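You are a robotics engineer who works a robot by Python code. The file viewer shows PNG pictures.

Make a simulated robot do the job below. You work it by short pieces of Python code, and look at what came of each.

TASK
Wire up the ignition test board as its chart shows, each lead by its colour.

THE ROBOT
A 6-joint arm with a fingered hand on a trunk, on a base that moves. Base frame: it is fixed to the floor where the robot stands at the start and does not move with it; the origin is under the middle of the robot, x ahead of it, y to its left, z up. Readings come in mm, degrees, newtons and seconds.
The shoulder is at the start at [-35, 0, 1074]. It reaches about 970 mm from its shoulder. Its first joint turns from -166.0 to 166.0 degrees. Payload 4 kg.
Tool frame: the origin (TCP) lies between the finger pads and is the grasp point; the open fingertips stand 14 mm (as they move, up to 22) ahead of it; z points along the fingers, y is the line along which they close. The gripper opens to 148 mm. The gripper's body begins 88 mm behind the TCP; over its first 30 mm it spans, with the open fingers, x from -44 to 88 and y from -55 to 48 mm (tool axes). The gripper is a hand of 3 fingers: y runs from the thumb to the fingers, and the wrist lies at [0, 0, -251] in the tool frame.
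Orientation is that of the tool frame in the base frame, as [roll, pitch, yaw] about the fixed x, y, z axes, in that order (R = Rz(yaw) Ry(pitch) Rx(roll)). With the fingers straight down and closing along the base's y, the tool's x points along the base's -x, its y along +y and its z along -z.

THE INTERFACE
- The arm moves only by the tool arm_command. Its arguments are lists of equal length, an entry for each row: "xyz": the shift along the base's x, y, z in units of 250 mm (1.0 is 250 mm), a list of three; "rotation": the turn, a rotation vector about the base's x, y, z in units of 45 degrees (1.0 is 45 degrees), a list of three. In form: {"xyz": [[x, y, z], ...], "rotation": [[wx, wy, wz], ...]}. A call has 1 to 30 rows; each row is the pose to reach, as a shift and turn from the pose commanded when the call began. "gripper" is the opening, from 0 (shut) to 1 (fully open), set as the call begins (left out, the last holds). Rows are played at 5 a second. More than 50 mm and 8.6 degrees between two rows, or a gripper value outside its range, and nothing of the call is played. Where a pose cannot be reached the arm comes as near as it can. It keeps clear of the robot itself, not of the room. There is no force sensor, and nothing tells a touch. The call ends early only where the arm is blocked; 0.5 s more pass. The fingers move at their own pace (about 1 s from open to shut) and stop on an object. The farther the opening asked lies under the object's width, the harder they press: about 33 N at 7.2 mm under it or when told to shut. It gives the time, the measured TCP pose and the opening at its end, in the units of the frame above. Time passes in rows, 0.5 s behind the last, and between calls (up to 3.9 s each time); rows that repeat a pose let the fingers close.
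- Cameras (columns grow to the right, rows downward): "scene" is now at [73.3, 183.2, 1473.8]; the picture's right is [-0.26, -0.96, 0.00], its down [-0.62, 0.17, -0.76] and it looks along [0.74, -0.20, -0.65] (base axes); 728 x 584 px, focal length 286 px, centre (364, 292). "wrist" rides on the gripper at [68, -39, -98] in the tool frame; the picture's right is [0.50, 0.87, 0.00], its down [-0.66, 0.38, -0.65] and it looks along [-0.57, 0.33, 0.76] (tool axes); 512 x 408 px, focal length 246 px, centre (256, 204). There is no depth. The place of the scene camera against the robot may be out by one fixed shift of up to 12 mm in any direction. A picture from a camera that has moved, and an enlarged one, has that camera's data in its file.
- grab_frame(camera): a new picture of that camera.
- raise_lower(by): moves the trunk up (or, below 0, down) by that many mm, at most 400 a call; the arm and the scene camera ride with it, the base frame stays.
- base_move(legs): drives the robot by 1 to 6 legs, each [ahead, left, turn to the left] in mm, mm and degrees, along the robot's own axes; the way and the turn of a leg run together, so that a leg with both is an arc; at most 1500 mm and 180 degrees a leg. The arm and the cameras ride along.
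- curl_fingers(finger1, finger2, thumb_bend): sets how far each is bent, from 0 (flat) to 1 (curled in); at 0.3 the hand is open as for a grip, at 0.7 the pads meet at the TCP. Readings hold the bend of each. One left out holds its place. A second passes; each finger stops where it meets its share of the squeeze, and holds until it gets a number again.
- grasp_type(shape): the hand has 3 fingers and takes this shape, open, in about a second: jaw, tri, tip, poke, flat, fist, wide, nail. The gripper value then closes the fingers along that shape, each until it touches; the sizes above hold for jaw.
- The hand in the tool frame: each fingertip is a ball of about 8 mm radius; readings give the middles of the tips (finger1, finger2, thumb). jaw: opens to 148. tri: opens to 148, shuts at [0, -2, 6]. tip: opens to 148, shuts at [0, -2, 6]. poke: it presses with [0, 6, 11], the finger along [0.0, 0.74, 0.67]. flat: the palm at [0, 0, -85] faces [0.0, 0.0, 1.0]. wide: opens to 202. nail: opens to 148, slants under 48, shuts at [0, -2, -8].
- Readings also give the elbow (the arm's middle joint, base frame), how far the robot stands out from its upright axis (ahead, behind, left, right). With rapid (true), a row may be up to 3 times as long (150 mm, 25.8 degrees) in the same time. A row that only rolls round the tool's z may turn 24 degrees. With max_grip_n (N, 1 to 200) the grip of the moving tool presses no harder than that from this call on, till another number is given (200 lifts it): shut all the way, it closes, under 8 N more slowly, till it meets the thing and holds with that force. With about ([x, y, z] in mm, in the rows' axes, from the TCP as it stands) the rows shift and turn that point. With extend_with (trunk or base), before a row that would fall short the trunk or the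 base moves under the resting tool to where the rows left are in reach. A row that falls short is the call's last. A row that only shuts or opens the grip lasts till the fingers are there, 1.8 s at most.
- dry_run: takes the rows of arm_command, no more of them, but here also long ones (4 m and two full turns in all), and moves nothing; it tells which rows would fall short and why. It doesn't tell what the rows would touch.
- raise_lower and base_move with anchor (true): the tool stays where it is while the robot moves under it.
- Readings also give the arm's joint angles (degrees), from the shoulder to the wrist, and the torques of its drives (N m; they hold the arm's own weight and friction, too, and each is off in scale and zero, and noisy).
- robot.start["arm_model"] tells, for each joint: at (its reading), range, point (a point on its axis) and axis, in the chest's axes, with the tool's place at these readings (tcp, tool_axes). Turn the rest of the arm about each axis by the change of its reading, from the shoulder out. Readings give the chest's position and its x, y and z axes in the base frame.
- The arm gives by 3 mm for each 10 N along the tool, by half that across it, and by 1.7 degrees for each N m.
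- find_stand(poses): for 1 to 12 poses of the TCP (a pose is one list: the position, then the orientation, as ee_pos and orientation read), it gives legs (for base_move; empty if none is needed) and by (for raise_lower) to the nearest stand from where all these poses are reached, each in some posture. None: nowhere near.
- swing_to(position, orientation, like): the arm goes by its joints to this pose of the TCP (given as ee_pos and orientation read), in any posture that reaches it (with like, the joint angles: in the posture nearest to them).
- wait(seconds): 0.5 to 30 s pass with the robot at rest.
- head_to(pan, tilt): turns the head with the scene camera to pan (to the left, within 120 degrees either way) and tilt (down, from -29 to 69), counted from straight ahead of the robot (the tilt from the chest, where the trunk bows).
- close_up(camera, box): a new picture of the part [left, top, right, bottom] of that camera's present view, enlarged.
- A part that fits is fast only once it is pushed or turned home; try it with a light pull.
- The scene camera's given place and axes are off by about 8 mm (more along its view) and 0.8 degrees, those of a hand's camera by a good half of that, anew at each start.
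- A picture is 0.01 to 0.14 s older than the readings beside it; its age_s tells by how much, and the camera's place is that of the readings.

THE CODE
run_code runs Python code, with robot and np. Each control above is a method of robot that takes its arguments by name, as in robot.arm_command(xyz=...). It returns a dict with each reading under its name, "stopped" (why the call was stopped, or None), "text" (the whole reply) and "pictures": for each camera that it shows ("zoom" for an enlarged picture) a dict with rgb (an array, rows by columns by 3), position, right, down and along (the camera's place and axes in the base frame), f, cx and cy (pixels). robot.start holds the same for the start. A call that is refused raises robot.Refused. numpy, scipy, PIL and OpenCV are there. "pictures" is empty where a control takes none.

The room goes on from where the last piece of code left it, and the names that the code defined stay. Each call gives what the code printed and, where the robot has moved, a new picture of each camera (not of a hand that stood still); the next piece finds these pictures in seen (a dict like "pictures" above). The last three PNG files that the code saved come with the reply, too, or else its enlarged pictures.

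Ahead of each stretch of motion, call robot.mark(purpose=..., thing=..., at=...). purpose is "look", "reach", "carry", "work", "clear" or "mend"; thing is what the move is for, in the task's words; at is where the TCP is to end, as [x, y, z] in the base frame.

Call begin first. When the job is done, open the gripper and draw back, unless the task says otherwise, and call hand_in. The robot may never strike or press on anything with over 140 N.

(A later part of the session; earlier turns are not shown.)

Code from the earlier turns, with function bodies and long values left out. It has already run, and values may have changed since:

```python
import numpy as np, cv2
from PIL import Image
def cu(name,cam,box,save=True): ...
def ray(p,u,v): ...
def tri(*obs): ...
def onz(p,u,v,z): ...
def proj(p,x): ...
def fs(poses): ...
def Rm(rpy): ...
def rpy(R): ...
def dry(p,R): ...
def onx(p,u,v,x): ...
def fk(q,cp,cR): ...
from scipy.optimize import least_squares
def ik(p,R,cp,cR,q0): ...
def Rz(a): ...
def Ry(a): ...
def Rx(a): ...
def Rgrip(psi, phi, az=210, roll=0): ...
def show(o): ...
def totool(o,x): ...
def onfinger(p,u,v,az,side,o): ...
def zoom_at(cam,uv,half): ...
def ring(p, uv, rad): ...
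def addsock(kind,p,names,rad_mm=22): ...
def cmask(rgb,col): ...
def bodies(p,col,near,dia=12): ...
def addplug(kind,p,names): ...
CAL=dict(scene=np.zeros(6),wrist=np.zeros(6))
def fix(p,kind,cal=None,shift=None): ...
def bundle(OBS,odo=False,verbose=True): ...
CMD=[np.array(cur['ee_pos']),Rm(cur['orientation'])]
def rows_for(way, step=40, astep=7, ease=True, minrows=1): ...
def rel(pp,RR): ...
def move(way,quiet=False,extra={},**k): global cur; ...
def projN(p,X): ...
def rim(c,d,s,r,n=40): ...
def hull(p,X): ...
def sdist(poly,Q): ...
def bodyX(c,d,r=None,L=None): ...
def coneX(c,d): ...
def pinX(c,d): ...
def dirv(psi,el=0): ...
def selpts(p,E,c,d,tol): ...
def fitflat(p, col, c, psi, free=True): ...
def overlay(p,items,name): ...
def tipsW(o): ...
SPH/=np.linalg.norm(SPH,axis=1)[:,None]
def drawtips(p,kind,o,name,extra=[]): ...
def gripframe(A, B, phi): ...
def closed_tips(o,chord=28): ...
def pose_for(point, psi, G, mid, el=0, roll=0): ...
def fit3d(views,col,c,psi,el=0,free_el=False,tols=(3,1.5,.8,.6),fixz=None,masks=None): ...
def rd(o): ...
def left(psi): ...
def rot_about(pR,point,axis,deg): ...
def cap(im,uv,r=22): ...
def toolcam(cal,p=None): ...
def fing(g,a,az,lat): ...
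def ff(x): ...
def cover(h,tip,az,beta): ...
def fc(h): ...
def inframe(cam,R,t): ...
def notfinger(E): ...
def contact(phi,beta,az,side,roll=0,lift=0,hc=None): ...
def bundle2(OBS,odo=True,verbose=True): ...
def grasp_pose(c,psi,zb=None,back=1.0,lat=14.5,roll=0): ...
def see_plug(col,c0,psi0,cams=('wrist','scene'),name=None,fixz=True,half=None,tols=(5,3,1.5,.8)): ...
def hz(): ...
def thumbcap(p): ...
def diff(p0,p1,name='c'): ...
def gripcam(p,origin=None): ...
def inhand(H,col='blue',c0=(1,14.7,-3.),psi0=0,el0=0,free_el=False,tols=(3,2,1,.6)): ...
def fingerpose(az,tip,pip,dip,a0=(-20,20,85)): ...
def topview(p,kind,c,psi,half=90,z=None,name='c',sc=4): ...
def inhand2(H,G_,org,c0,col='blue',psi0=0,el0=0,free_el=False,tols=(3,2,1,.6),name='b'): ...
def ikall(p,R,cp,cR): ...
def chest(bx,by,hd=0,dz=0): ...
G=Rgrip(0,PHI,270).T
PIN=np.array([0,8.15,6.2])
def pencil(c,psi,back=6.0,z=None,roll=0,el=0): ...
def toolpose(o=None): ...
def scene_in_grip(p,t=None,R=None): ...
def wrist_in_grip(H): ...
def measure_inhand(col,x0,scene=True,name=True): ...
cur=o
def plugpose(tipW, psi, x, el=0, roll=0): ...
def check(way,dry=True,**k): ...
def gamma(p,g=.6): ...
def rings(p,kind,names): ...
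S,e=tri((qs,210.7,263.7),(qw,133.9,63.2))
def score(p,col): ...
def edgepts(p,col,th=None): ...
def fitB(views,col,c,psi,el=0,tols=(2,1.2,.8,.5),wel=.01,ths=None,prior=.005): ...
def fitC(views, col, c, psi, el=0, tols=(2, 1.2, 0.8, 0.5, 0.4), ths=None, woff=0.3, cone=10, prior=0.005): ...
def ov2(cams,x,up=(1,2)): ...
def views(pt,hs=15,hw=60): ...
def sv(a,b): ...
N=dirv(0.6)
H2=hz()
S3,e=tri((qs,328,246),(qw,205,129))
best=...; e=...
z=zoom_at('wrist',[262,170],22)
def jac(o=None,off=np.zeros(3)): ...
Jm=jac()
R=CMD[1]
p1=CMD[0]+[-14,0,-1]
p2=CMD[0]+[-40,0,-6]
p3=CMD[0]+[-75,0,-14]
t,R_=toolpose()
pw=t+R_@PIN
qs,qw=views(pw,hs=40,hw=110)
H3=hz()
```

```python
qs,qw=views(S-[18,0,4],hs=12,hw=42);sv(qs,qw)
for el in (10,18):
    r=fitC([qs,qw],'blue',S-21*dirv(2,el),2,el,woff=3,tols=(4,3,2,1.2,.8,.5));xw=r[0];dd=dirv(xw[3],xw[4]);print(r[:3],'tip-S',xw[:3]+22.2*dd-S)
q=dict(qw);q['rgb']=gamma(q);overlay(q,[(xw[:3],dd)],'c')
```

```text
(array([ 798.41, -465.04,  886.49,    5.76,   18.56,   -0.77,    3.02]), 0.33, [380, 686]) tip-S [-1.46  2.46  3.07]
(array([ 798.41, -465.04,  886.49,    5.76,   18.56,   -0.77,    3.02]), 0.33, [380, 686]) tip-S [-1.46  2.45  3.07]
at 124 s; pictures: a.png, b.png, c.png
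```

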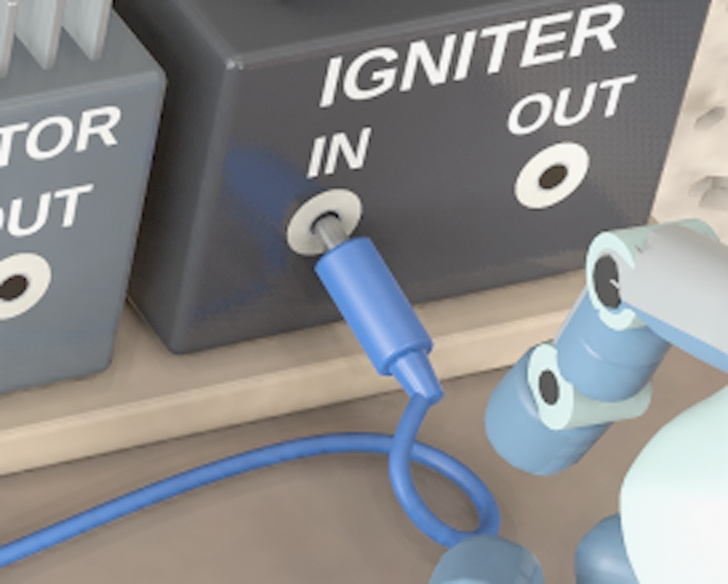

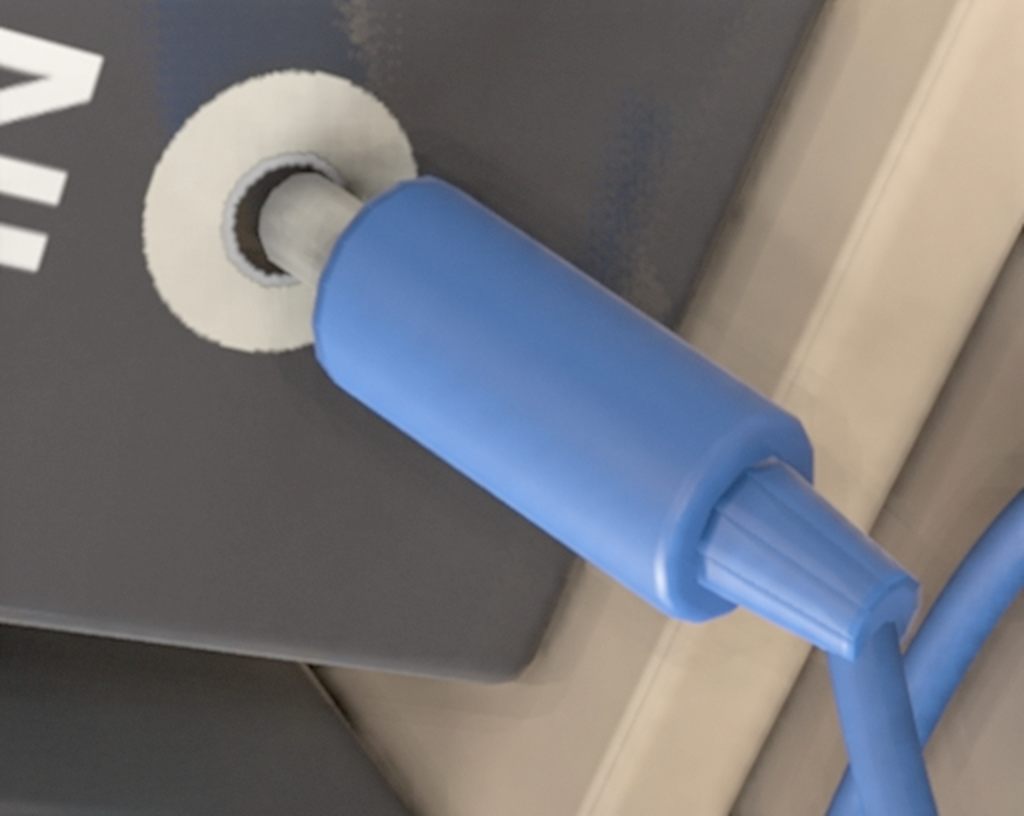

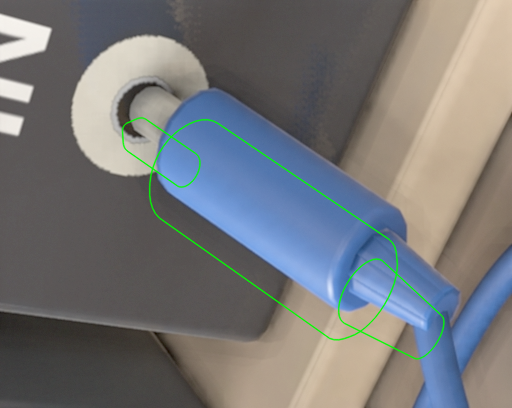

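```python
def anchor(q,uv,P):
    o,d=ray(q,*uv);e=(P-o)-((P-o)@d)*d;q=dict(q);q['position']=o+e;return q,e
qs2,es=anchor(qs,(323.5,221.5),S);qw2,ew=anchor(qw,(140,105.5),S);print(es,ew)
r=fitC([qs2,qw2],'blue',S-21*dirv(5,18),5,18,woff=10,tols=(4,3,2,1.2,.8,.5),cone=10.5);xw=r[0];dd=dirv(xw[3],xw[4]);print(r[:3],'tip-S',xw[:3]+22.2*dd-S)
ov2([qs2,qw2],xw)
print(tri((qs2,430,395),(qw2,440,310)), xw[:3]-23*dd)
print(tri((qs,323.5,221.5),(qw,140,105.5)))
```

```text
[-0.26 -0.16 -0.15] [-0.62 -0.41 -1.25]
(array([ 798.59, -465.46,  886.02,    5.64,   18.52,   -1.79,    2.41]), 0.93, [383, 694]) tip-S [-1.27  1.99  2.58]
(array([ 779.54, -469.62,  876.63]), [0.5, 0.5]) [ 776.88 -467.6   878.71]
(array([ 820.89, -464.97,  891.49]), [0.5, 0.5])
at 124 s; pictures: a.png, b.png
```

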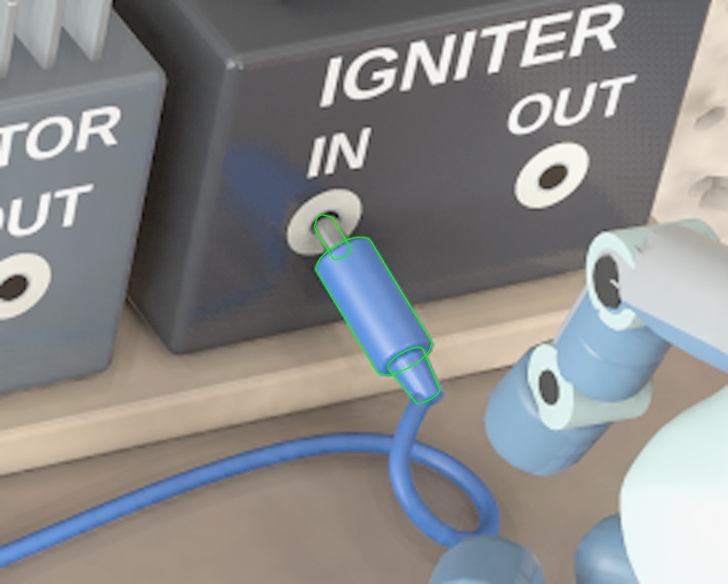

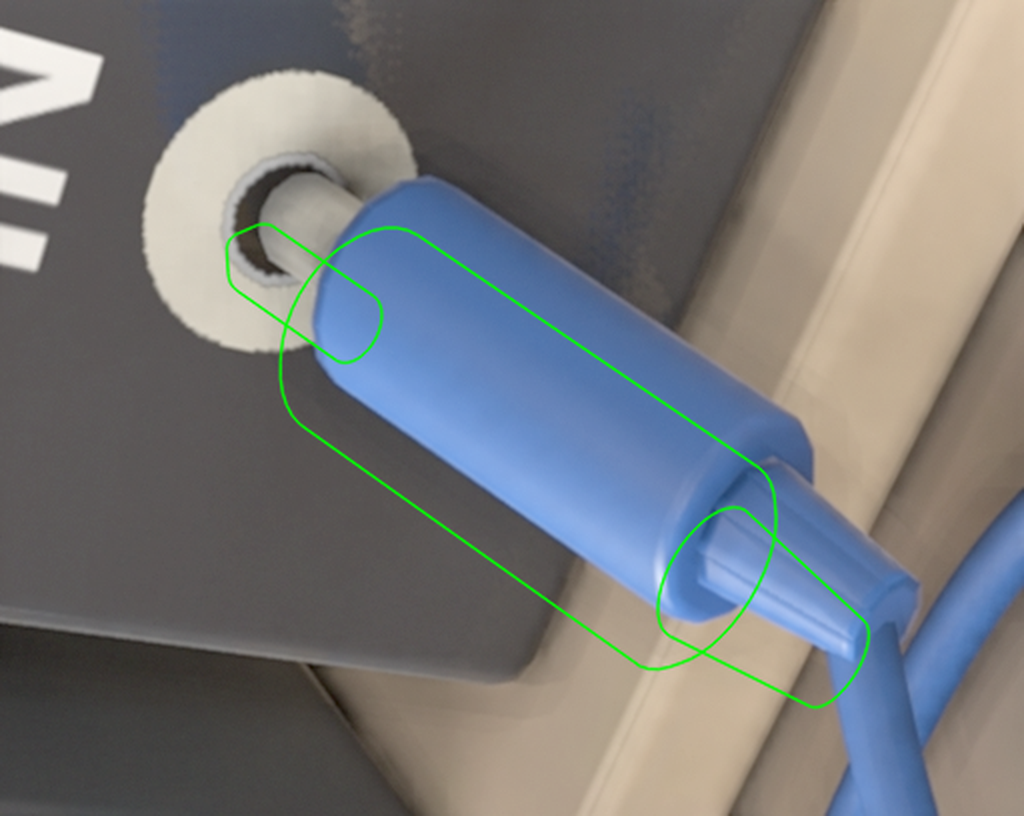

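```python
NK=np.array([0,4.5,6.2])
cP=np.array([801.3,-467.3,884.0]);dP=dirv(5.6,18.5)
neck=cP-19.5*dP
p,R=pose_for(neck+[0,0,0.5],1.5,G,NK)
robot.mark(purpose='reach',thing='blue plug in IGNITER IN, by its neck',at=[float(v) for v in p])
cur=robot.curl_fingers(finger1=0.635,finger2=0.635,thumb_bend=0.60);rd(cur)
o=move([(p,R)],step=14)
qs,qw=views(neck+[10,0,3],hs=15,hw=60);sv(qs,qw)
print(tipsW(cur),neck)
```

```text
125.4 [0.63, 0.63, 0.61] [[17.9, 9.4, 6.3], [-18.2, 9.3, 5.7], [-0.4, -25.6, 5.3]]
t 126.9 pos [780.6, -468.0, 884.9] err [ 0.2   1.17 -0.65] aerr [ 0.2   0.01 -0.1 ] 
 q [30.0, 41.9, 0.0, 93.1, 117.5, 31.8, 43.9] tips [[17.9, 9.4, 6.3], [-18.2, 9.3, 5.7], [-0.4, -25.6, 5.3]] [0.63, 0.63, 0.61] base [130.3, -196.4, -0.2] chest [69.9, -198.9, 1079.1]
[[ 780.81 -485.86  873.52]
 [ 779.49 -449.78  874.08]
 [ 799.61 -467.2   902.83]] [ 782.9  -469.1   877.81]
at 127 s; pictures: scene, wrist, a.png, b.png
```

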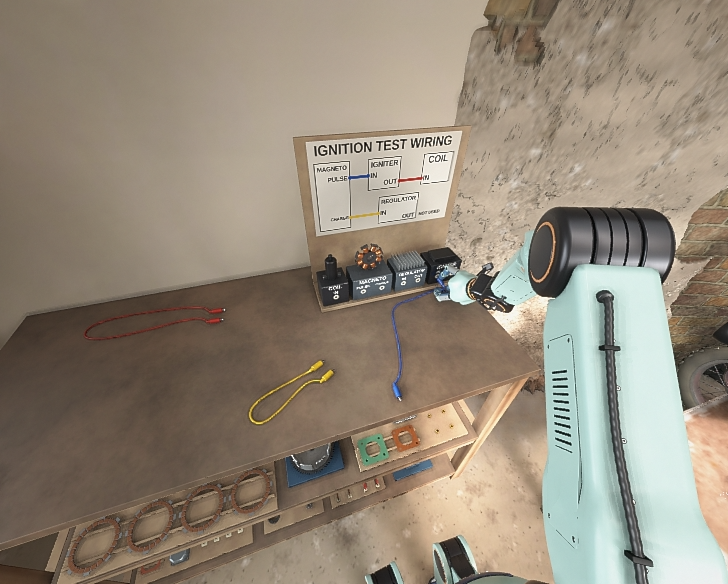

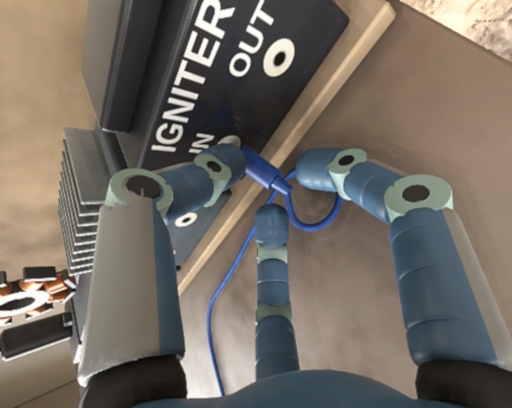

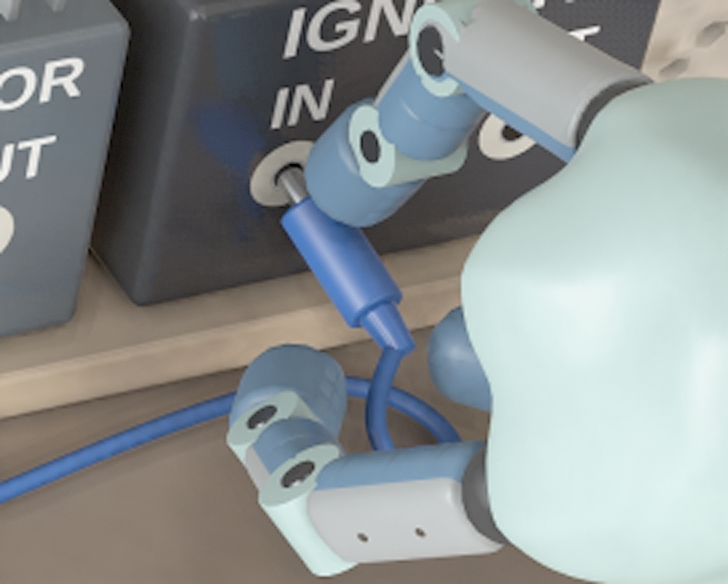

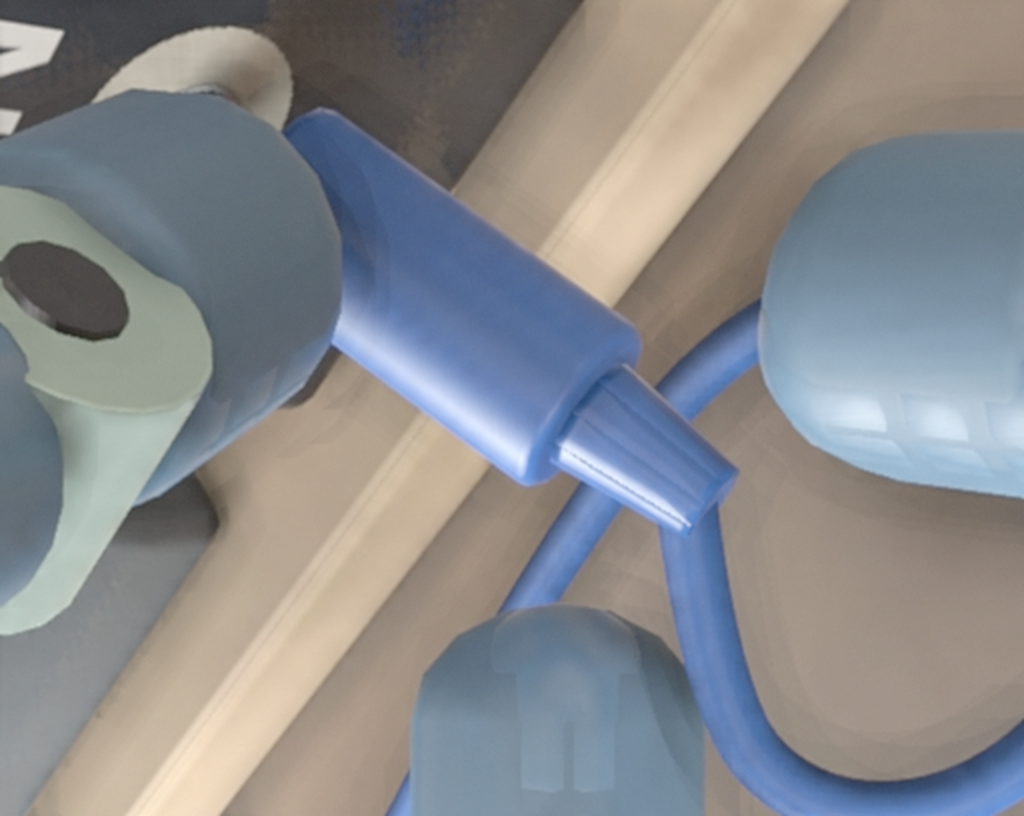

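```python
E_,e=tri((qs,401,346),(qw,356,250));print('cone end',E_,e)
Sh,e=tri((qs,381,310),(qw,291,203));print('shoulder',Sh,e,(Sh-E_),np.linalg.norm(Sh-E_))
t,R_=toolpose();print('NK world',t+R_@NK,'want',Sh-6.2*dP)
print('in tool',R_.T@(Sh-6.2*dP-t))
def drawtips(q,pts,col=(255,0,0)):
    for P_ in pts: cv2.polylines(q['rgb'],[((hull(q,P_+8*SPH)-.5)*16).round().astype(np.int32)],True,col,1,cv2.LINE_AA,4)
a=dict(qs);a['rgb']=gamma(qs);b=dict(qw);b['rgb']=gamma(qw)
for q in (a,b):
    drawtips(q,tipsW(cur));drawtips(q,[t+R_@(NK+[s*11.3,0,0]) for s in (1,-1)],(255,255,0))
Image.fromarray(a['rgb']).save('a.png');Image.fromarray(b['rgb']).resize((1024,816),Image.LANCZOS).save('b.png')
```

```text
cone end [ 781.56 -473.04  874.38] [0.7, 0.7]
shoulder [ 790.19 -472.02  878.08] [0.3, 0.3] [8.62 1.02 3.71] 9.44274419650137
NK world [ 783.1  -467.91  877.66] want [ 784.34 -472.59  876.12]
in tool [4.71 5.1  8.  ]
at 127 s; pictures: a.png, b.png
```

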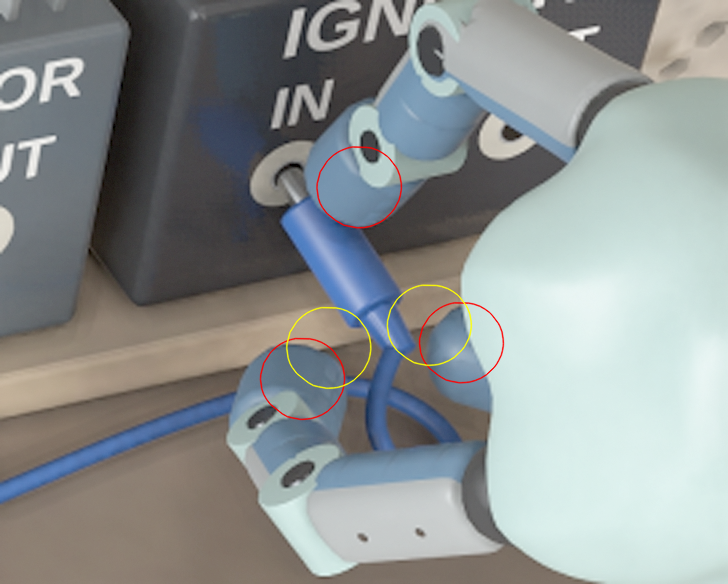

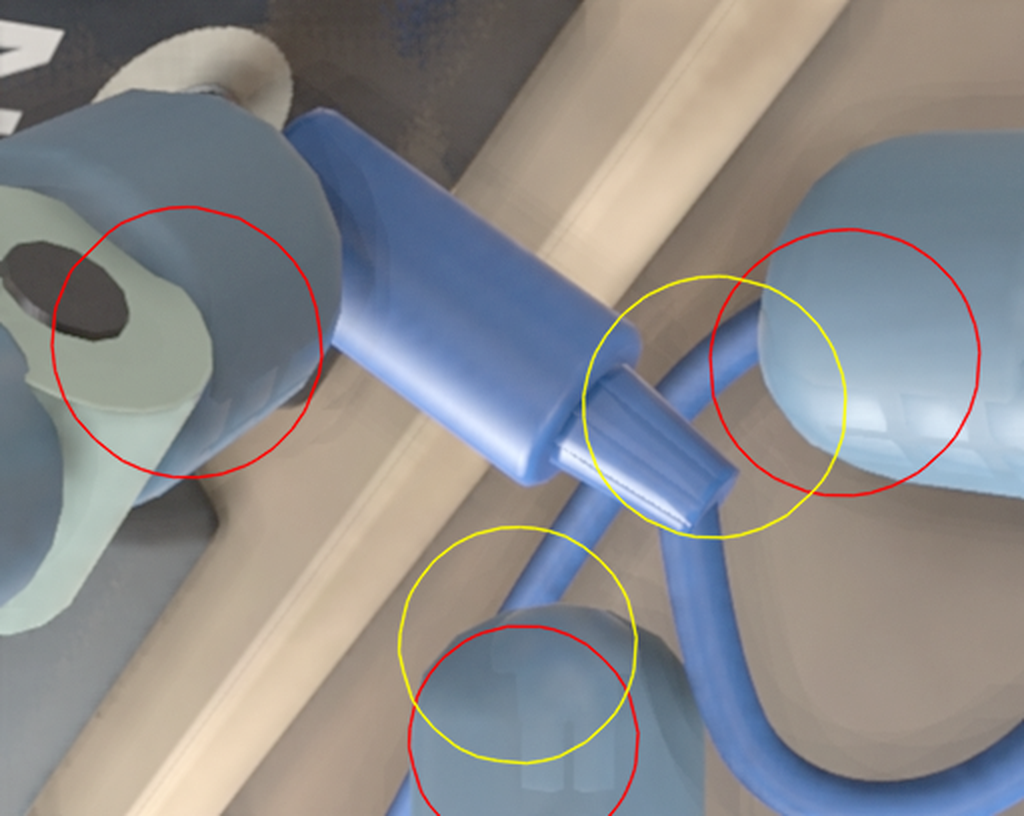

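```python
print(qs['f'],qs2['f'],proj(qs,S),proj(qs,[779.54,-469.62,876.63]),2*proj(qw,S),2*proj(qw,[779.54,-469.62,876.63]))
qs3,es=anchor(qs,(288,174),S);qw3,ew=anchor(qw,(97,59),S);print(es,ew)
E_,e=tri((qs3,401,346),(qw3,356,250));print('cone end',E_,e)
Sh,e=tri((qs3,381,310),(qw3,291,203));print('shoulder',Sh,e)
def fitD(views,col,c,psi,el=0,tols=(2,1.2,.8,.5,.4),cone=10,prior=.005,wel=None):
    Es=[]
    for i,p in enumerate(views):
        E=edgepts(p,col);Es.append(E[np.linalg.norm(E-proj(p,c),axis=1)<32*p['f']/((c-p['position'])@p['along'])])
    x=np.r_[c,psi,el].astype(float);xi=x.copy()
    def dist(i,E,x):
        p=views[i];d=dirv(x[3],x[4]);sc=p['f']/((x[:3]-p['position'])@p['along'])
        cx=np.vstack([rim(x[:3],d,-13,3.9),rim(x[:3],d,-13-cone,2.6)])
        return np.minimum(sdist(hull(p,bodyX(x[:3],d)),E),sdist(hull(p,cx),E))/sc
    for tol in tols:
        Q=[E[np.abs(dist(i,E,x))<tol] for i,E in enumerate(Es)]
        f=lambda x:np.r_[np.concatenate([dist(i,E,x) for i,E in enumerate(Q) if len(E)]),(x-xi)*prior,np.repeat((x[4]-xi[4])*(wel or 0),30)]
        s=least_squares(f,x,loss='soft_l1',f_scale=.2,x_scale=[1,1,1,2,2]);x=s.x
    return x,round(float(np.sqrt(np.mean(s.fun**2))),2),[len(q) for q in Q]
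for vs in ([qs3,qw3],[qs,qw],[qw],[qs]):
    r=fitD(vs,'blue',cP,8,18,tols=(4,3,2,1.2,.8,.6));print(r,'neck',r[0][:3]-19.2*dirv(r[0][3],r[0][4]))
print(CAL)
```

```text
4575.4 4575.4 [287.67 173.8 ] [394.75 349.88] [184.53 146.71] [665.49 556.08]
[0.05 0.05 0.02] [-0.96  1.76  0.34]
cone end [ 780.12 -471.88  875.82] [0.7, 0.7]
shoulder [ 788.69 -470.86  879.5 ] [0.2, 0.2]
(array([ 801.16, -468.13,  883.07,    9.64,   19.57]), 0.22, [327, 611]) neck [ 783.33 -471.16  876.64]
(array([ 802.57, -469.29,  881.62,    9.62,   19.43]), 0.21, [325, 585]) neck [ 784.72 -472.31  875.23]
(array([ 801.73, -470.1 ,  883.04,    3.33,   32.23]), 0.22, [633]) neck [ 785.52 -471.04  872.8 ]
(array([ 800.87, -467.69,  883.76,   17.44,   28.55]), 0.18, [334]) neck [ 784.78 -472.74  874.59]
{'scene': array([-0.34,  8.4 ,  4.42,  0.5 , -0.09, -0.83]), 'wrist': array([-9.36,  0.52, -2.52,  0.19,  0.17, -0.57])}
at 127 s; pictures: none, as the robot has not moved
```

```python
p=CMD[0]+[0.6,-3.8,-1]
robot.mark(purpose='reach',thing='blue plug in IGNITER IN, by its neck',at=[float(v) for v in p])
o=move([(p,CMD[1])],step=5,extra={'max_grip_n':200})
cur=robot.curl_fingers(finger1=0.686,finger2=0.686);rd(cur)
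qs,qw=views(neck+[10,0,3],hs=15,hw=60);sv(qs,qw);H4=hz();tq0=np.array(cur['joint torques']);print(tq0)
```

```text
t 127.4 pos [778.9, -474.7, 884.3] err [-2.1  -1.73 -0.25] aerr [ 0.1  0.  -0.2] 
 q [30.4, 42.4, 0.0, 92.4, 116.7, 32.0, 44.5] tips [[17.9, 9.4, 6.3], [-18.2, 9.3, 5.7], [-0.4, -25.6, 5.3]] [0.63, 0.63, 0.61] base [130.3, -196.4, -0.2] chest [69.9, -199.1, 1079.1]
128.5 [0.68, 0.67, 0.61] [[9.4, 5.7, 5.7], [-10.7, 5.7, 6.0], [-0.4, -25.6, 5.3]]
[  2.11 -27.95   0.61  -5.27   0.24   0.44   0.  ]
at 129 s; pictures: scene, wrist, a.png, b.png
```

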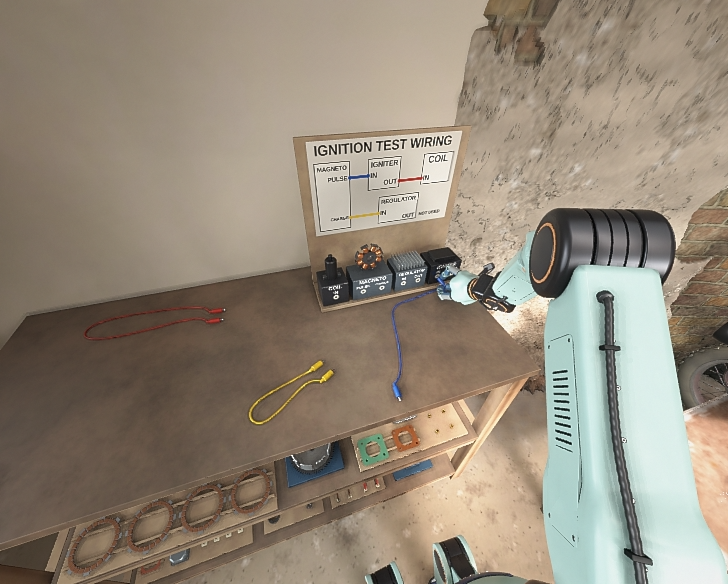

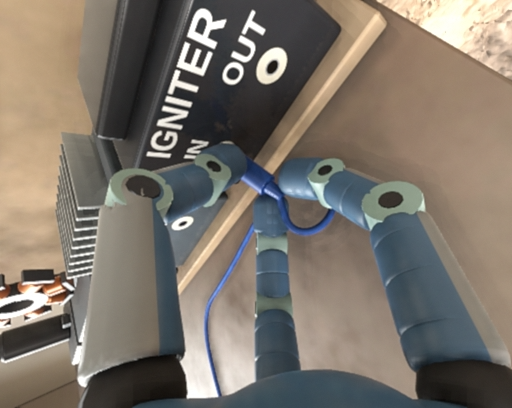

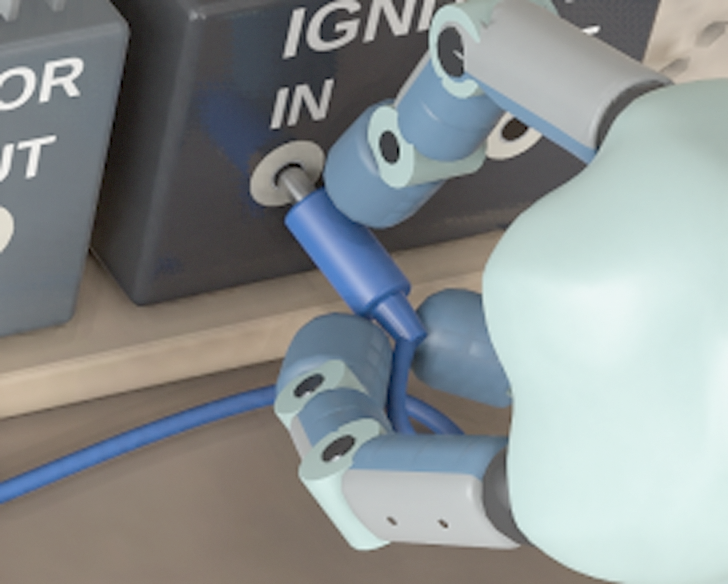

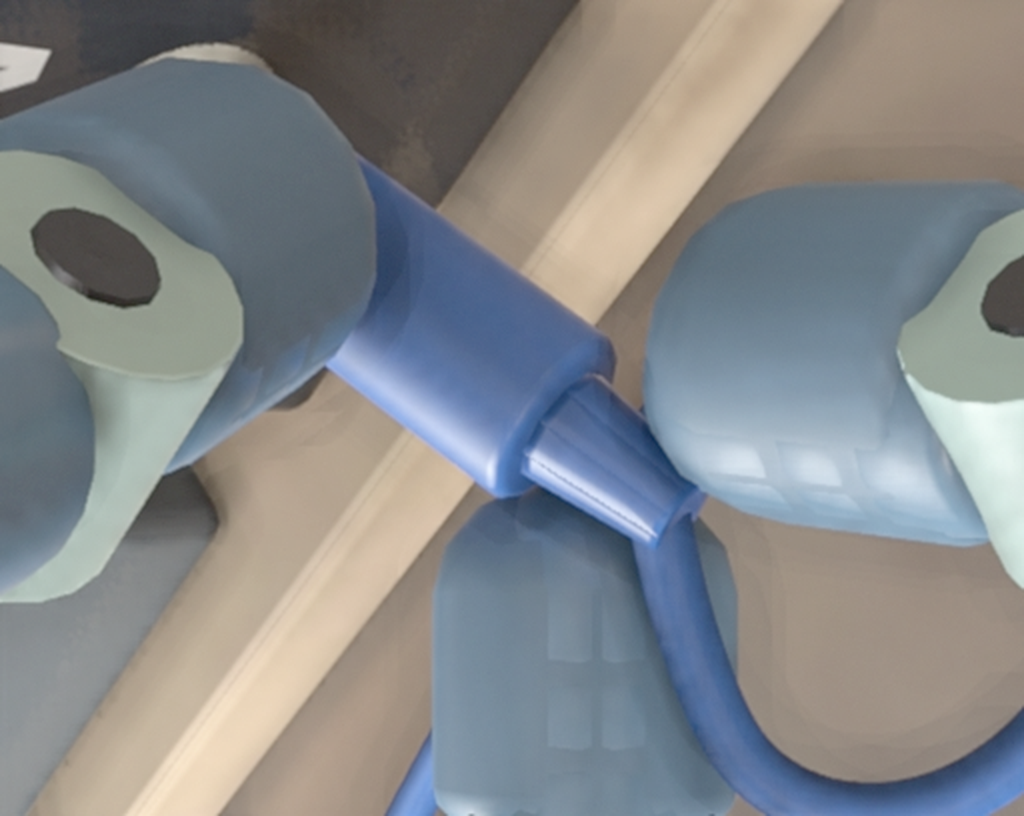

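```python
qs3,es=anchor(qs,(288,174),S)
print(2*proj(qw,S))
qw3,ew=anchor(qw,(87,69),S);print(es,ew)
for vs in ([qs3,qw3],[qs,qw]):
    r=fitD(vs,'blue',cP,10,16,tols=(4,3,2,1.2,.8,.6));xw=r[0];dd=dirv(xw[3],xw[4]);print(r,'neck',xw[:3]-19.2*dd,'tip-S',xw[:3]+22.2*dd-S)
print(tipsW(cur),toolpose()[0],CMD[0])
a=dict(qs);a['rgb']=gamma(qs);b=dict(qw);b['rgb']=gamma(qw)
for q in (a,b): drawtips(q,tipsW(cur))
overlay(a,[(xw[:3],dd)],'a');overlay(b,[(xw[:3],dd)],'b')
im=Image.open('b.png');im.resize((1024,816),Image.LANCZOS).save('b.png')
```

```text
[186.04 145.84]
[0.11 0.09 0.05] [-0.68  0.02 -0.69]
(array([ 801.29, -469.18,  884.18,   11.89,   14.89]), 0.21, [326, 447]) neck [ 783.13 -473.    879.25] tip-S [ 1.47  0.62 -0.6 ]
(array([ 801.21, -469.17,  884.25,   11.6 ,   14.49]), 0.25, [323, 470]) neck [ 783.   -472.91  879.45] tip-S [ 1.46  0.53 -0.68]
[[ 780.31 -483.65  876.35]
 [ 780.1  -463.55  876.21]
 [ 797.71 -473.5   902.23]] [ 778.7 -474.3  884.3] [ 781.   -472.97  884.55]
at 129 s; pictures: a.png, b.png
```

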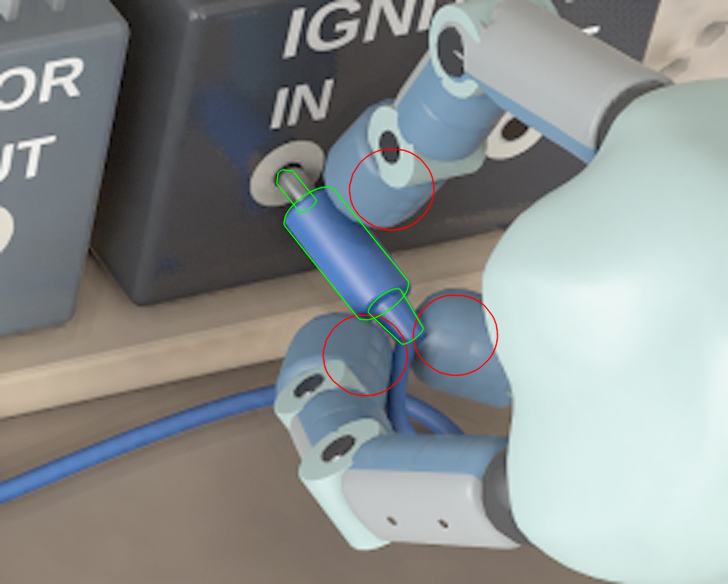

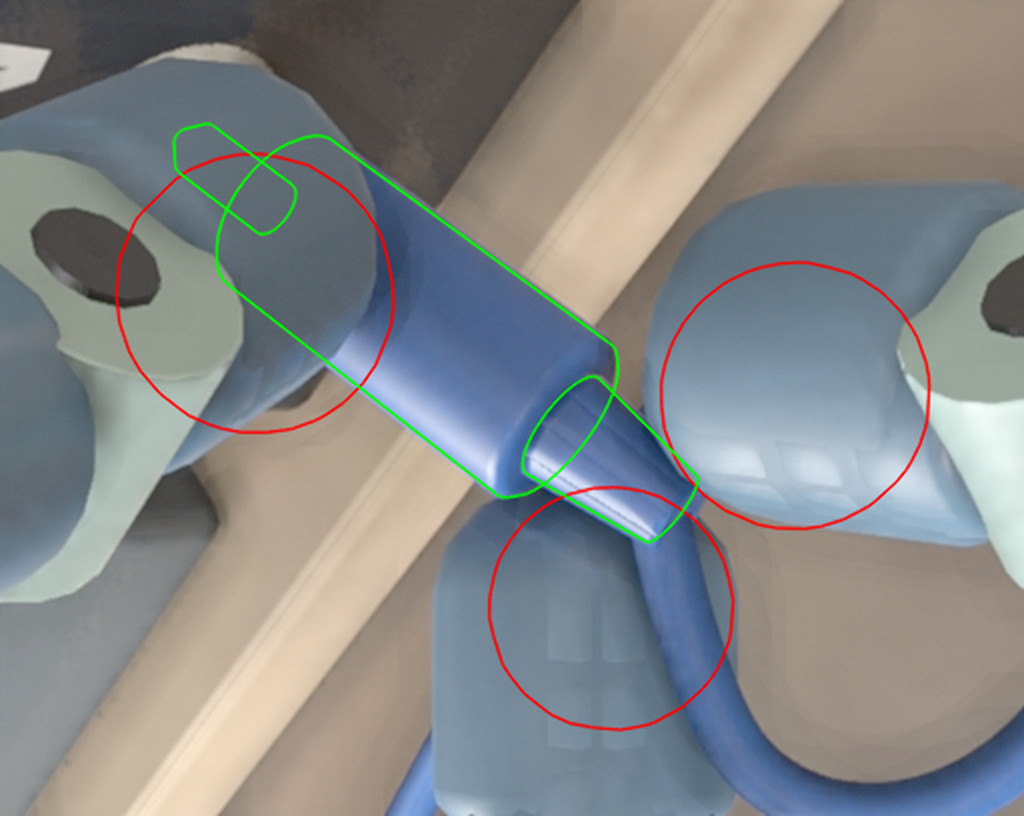

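```python
mid=tipsW(cur)[:2].mean(0);tgt=S+[-42,-0.4,-3]
dlt=tgt-mid;print(dlt)
R=CMD[1];p1=CMD[0]+dlt;p2=p1+5*N
robot.mark(purpose='work',thing='push blue plug home in IGNITER IN',at=[float(v) for v in p2])
o=move([(p1,R),(p2,R)],step=4)
def force(tq0):
    dt=np.array(cur['joint torques'])-tq0;Jm=jac();w=np.array([1,.5,0,1,2,2,0]);return np.linalg.lstsq(Jm*w[:,None],dt*w,rcond=None)[0].round(1)
print('F',force(tq0))
qs,qw=views(S-[20,0,0],hs=15,hw=60);sv(qs,qw);H5=hz();diff(H4,H5)
r=fitD([qs,qw],'blue',S-[20,0,0],1,1,tols=(4,3,2,1.2,.8,.6));xw=r[0];dd=dirv(xw[3],xw[4]);print(r,'tip-S',xw[:3]+22.2*dd-S,'tips',tipsW(cur)[:2].mean(0)-S)
```

```text
[-1.4   7.82 11.21]
t 130.6 pos [782.3, -465.5, 895.8] err [-2.3  -0.4   0.04] aerr [ 0.2  0.1 -0.3] 
 q [29.6, 40.9, 0.0, 93.0, 116.2, 31.0, 45.8] tips [[9.4, 5.7, 5.7], [-9.2, 5.8, 6.0], [-0.4, -25.6, 5.3]] [0.68, 0.68, 0.61] base [130.2, -196.4, -0.2] chest [69.6, -199.0, 1079.1]
F [3.5 0.9 0. ]
(array([ 800.4 , -465.42,  889.85,    1.08,    0.41]), 0.23, [300, 398]) tip-S [ 1.79  0.39 -0.48] tips [-37.02  -0.16  -2.75]
at 131 s; pictures: scene, wrist, a.png, b.png, c.png
```

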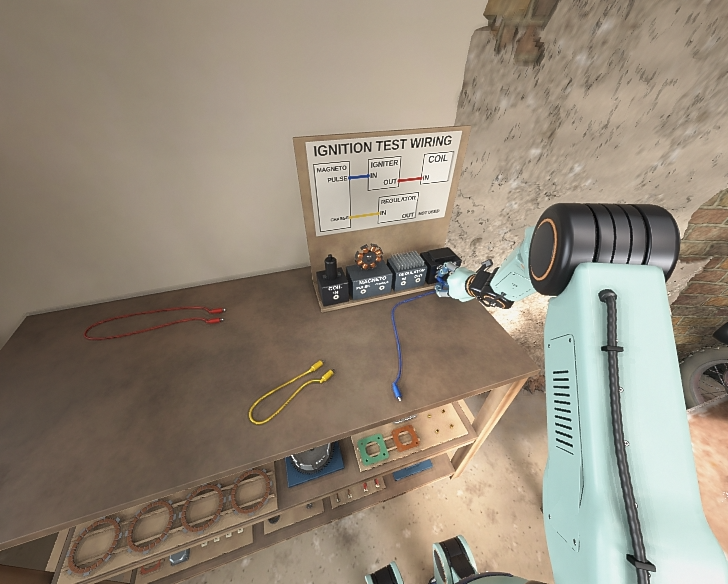

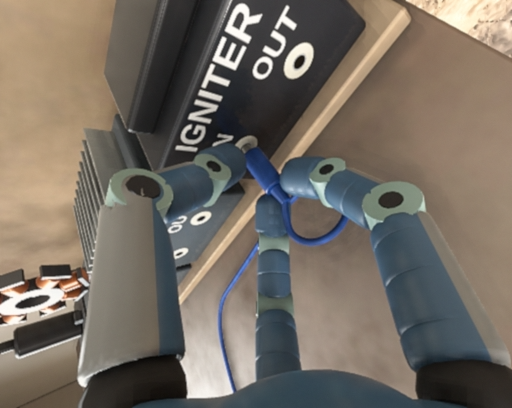

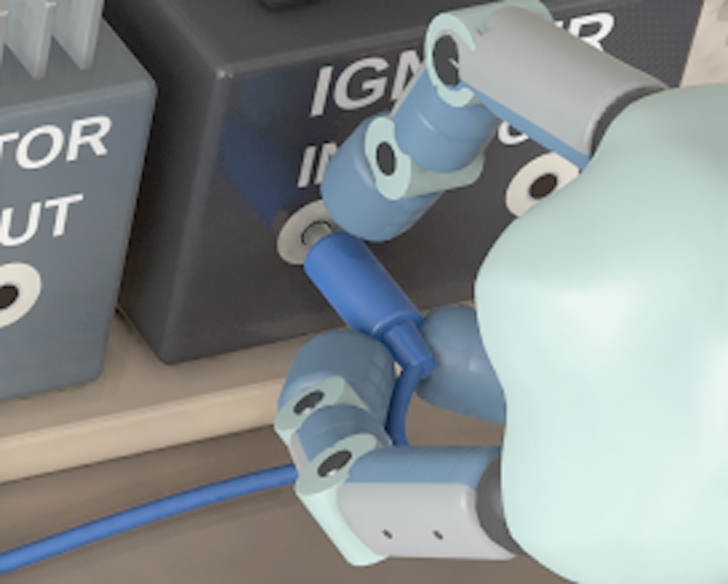

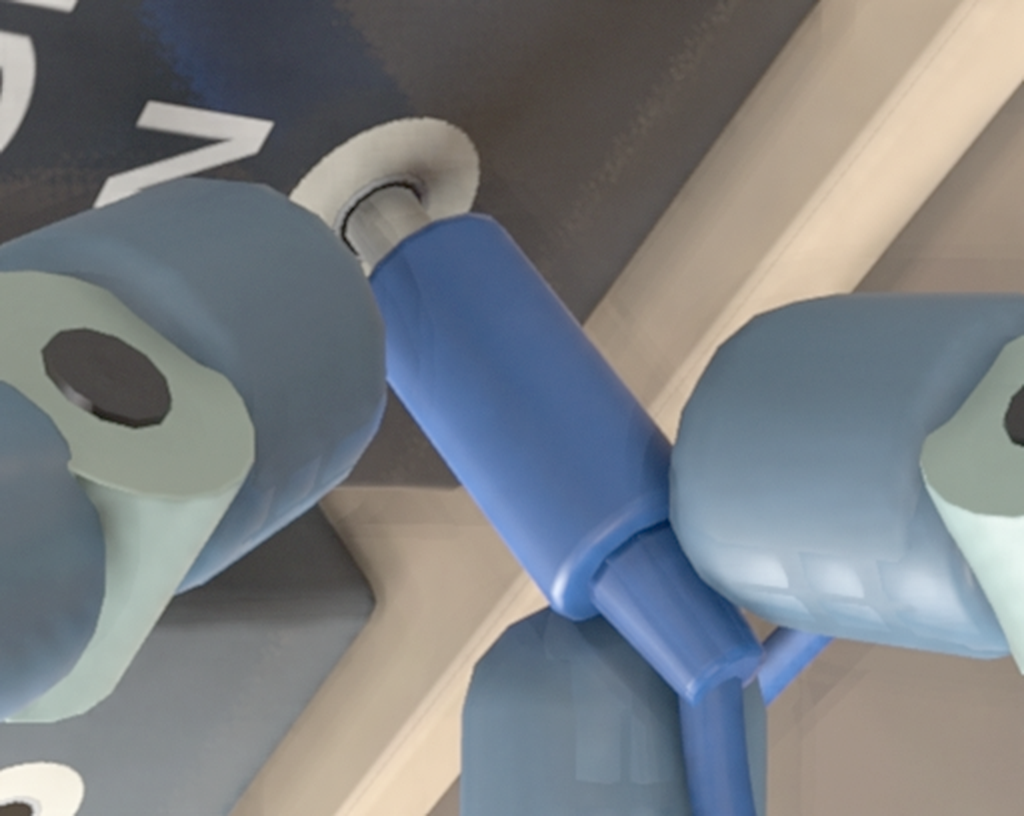

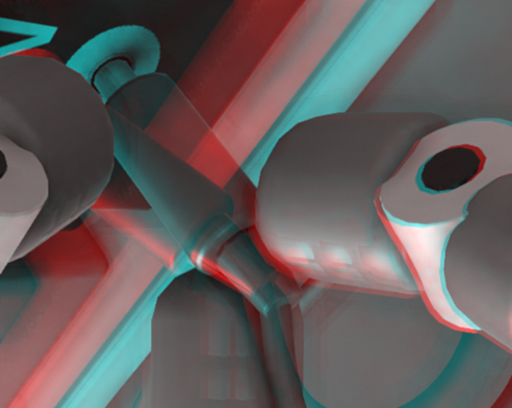

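```python
p=CMD[0]+5*N+[0,0.8,0.5]
robot.mark(purpose='work',thing='push blue plug home in IGNITER IN',at=[float(v) for v in p])
o=move([(p,CMD[1])],step=2.5)
print('F',force(tq0))
qs,qw=views(S-[20,0,0],hs=15,hw=60);sv(qs,qw);H6=hz();diff(H5,H6)
r=fitD([qs,qw],'blue',S-[18,0,0],1,1,tols=(4,3,2,1.2,.8,.6));xw=r[0];dd=dirv(xw[3],xw[4]);print(r,'tip-S',xw[:3]+22.2*dd-S,'tips',tipsW(cur)[:2].mean(0)-S)
```

```text
t 132.1 pos [790.0, -465.1, 896.1] err [ 0.4  -0.85 -0.16] aerr [ 0.1  0.  -0.3] 
 q [29.2, 41.4, 0.0, 91.8, 115.7, 30.5, 46.7] tips [[9.6, 5.6, 4.6], [-10.2, 7.4, 5.7], [-0.4, -25.6, 5.3]] [0.69, 0.67, 0.61] base [130.3, -196.4, -0.2] chest [69.9, -199.0, 1079.1]
F [-1.1  0.8  1.1]
(array([ 801.51, -465.16,  893.48,    0.1 ,   -7.64]), 0.24, [314, 541]) tip-S [2.7  0.26 0.04] tips [-30.32   0.61  -2.66]
at 132 s; pictures: scene, wrist, a.png, b.png, c.png
```

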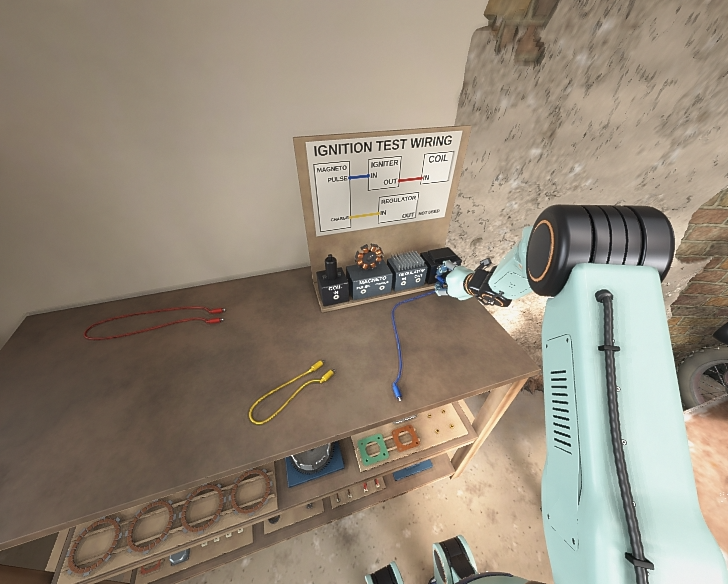

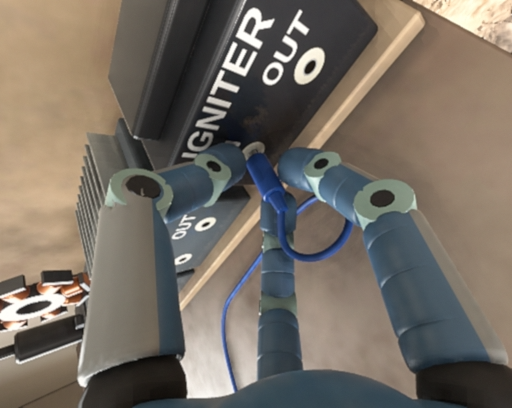

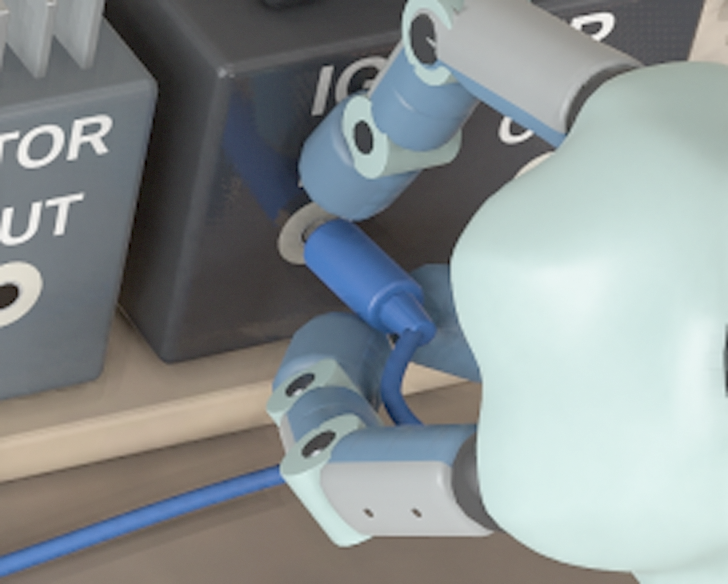

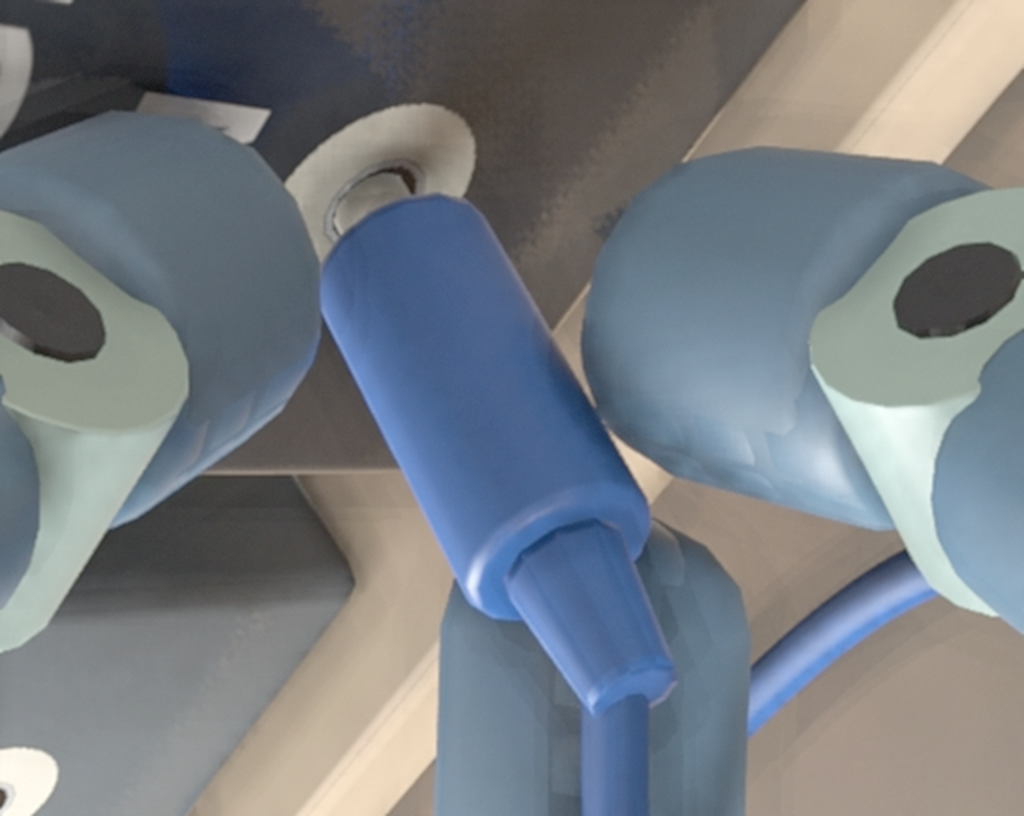

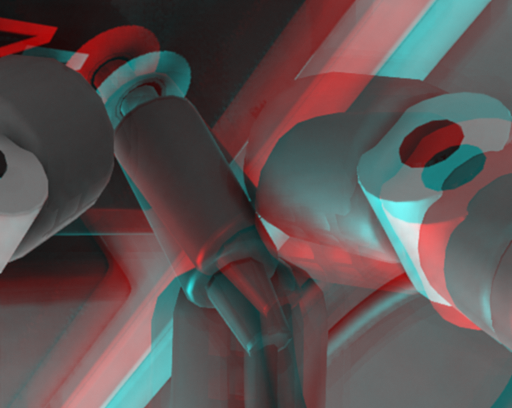

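```python
G75=Rgrip(0,75,270).T;CH=np.array([0,0,6.])
p,R=pose_for([795,-465.6,890.0],0.6,G75,CH)
qq=check([(p,R)],step=10,astep=5)
robot.mark(purpose='mend',thing='blue plug in IGNITER IN: three-finger grip',at=[float(v) for v in p])
cur=robot.curl_fingers(finger1=0.658,finger2=0.658);rd(cur)
o=move([(p,R)],step=10,astep=5)
qs,qw=views(S-[20,0,0],hs=20,hw=60);sv(qs,qw)
r=fitD([qs,qw],'blue',S-[19,0,0],1,1,tols=(4,3,2,1.2,.8,.6));xw=r[0];dd=dirv(xw[3],xw[4]);print(r,'tip-S',xw[:3]+22.2*dd-S,'tips',tipsW(cur)-S)
```

```text
6 rows; first 6 : every row is in reach
q min [ 29.  42.  93. 120.  33.  21.   0.] max [ 30.  48.  97. 142.  56.  42.   0.] end [ 30.  48.  97. 142.  56.  21.   0.] maxstep 7.725837016158138
133.3 [0.65, 0.65, 0.61] [[14.8, 7.9, 5.9], [-14.8, 9.8, 5.7], [-0.4, -25.6, 5.3]]
t 135.0 pos [788.9, -466.5, 891.3] err [-0.3  -0.84 -0.25] aerr [ 0.1 -0.1 -0.2] 
 q [30.3, 48.3, 0.0, 96.8, 141.9, 55.5, 20.8] tips [[14.8, 7.9, 5.9], [-15.1, 8.8, 6.2], [-0.4, -25.6, 5.3]] [0.65, 0.65, 0.61] base [130.3, -196.4, -0.2] chest [69.9, -198.9, 1079.1]
(array([ 802.44, -464.99,  892.7 ,   -0.51,   -7.01]), 0.22, [318, 475]) tip-S [ 3.67  0.2  -0.49] tips [[-28.13 -15.88  -8.36]
 [-28.28  14.03  -9.26]
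 [-20.2   -0.68  24.19]]
at 135 s; pictures: scene, wrist, a.png, b.png
```

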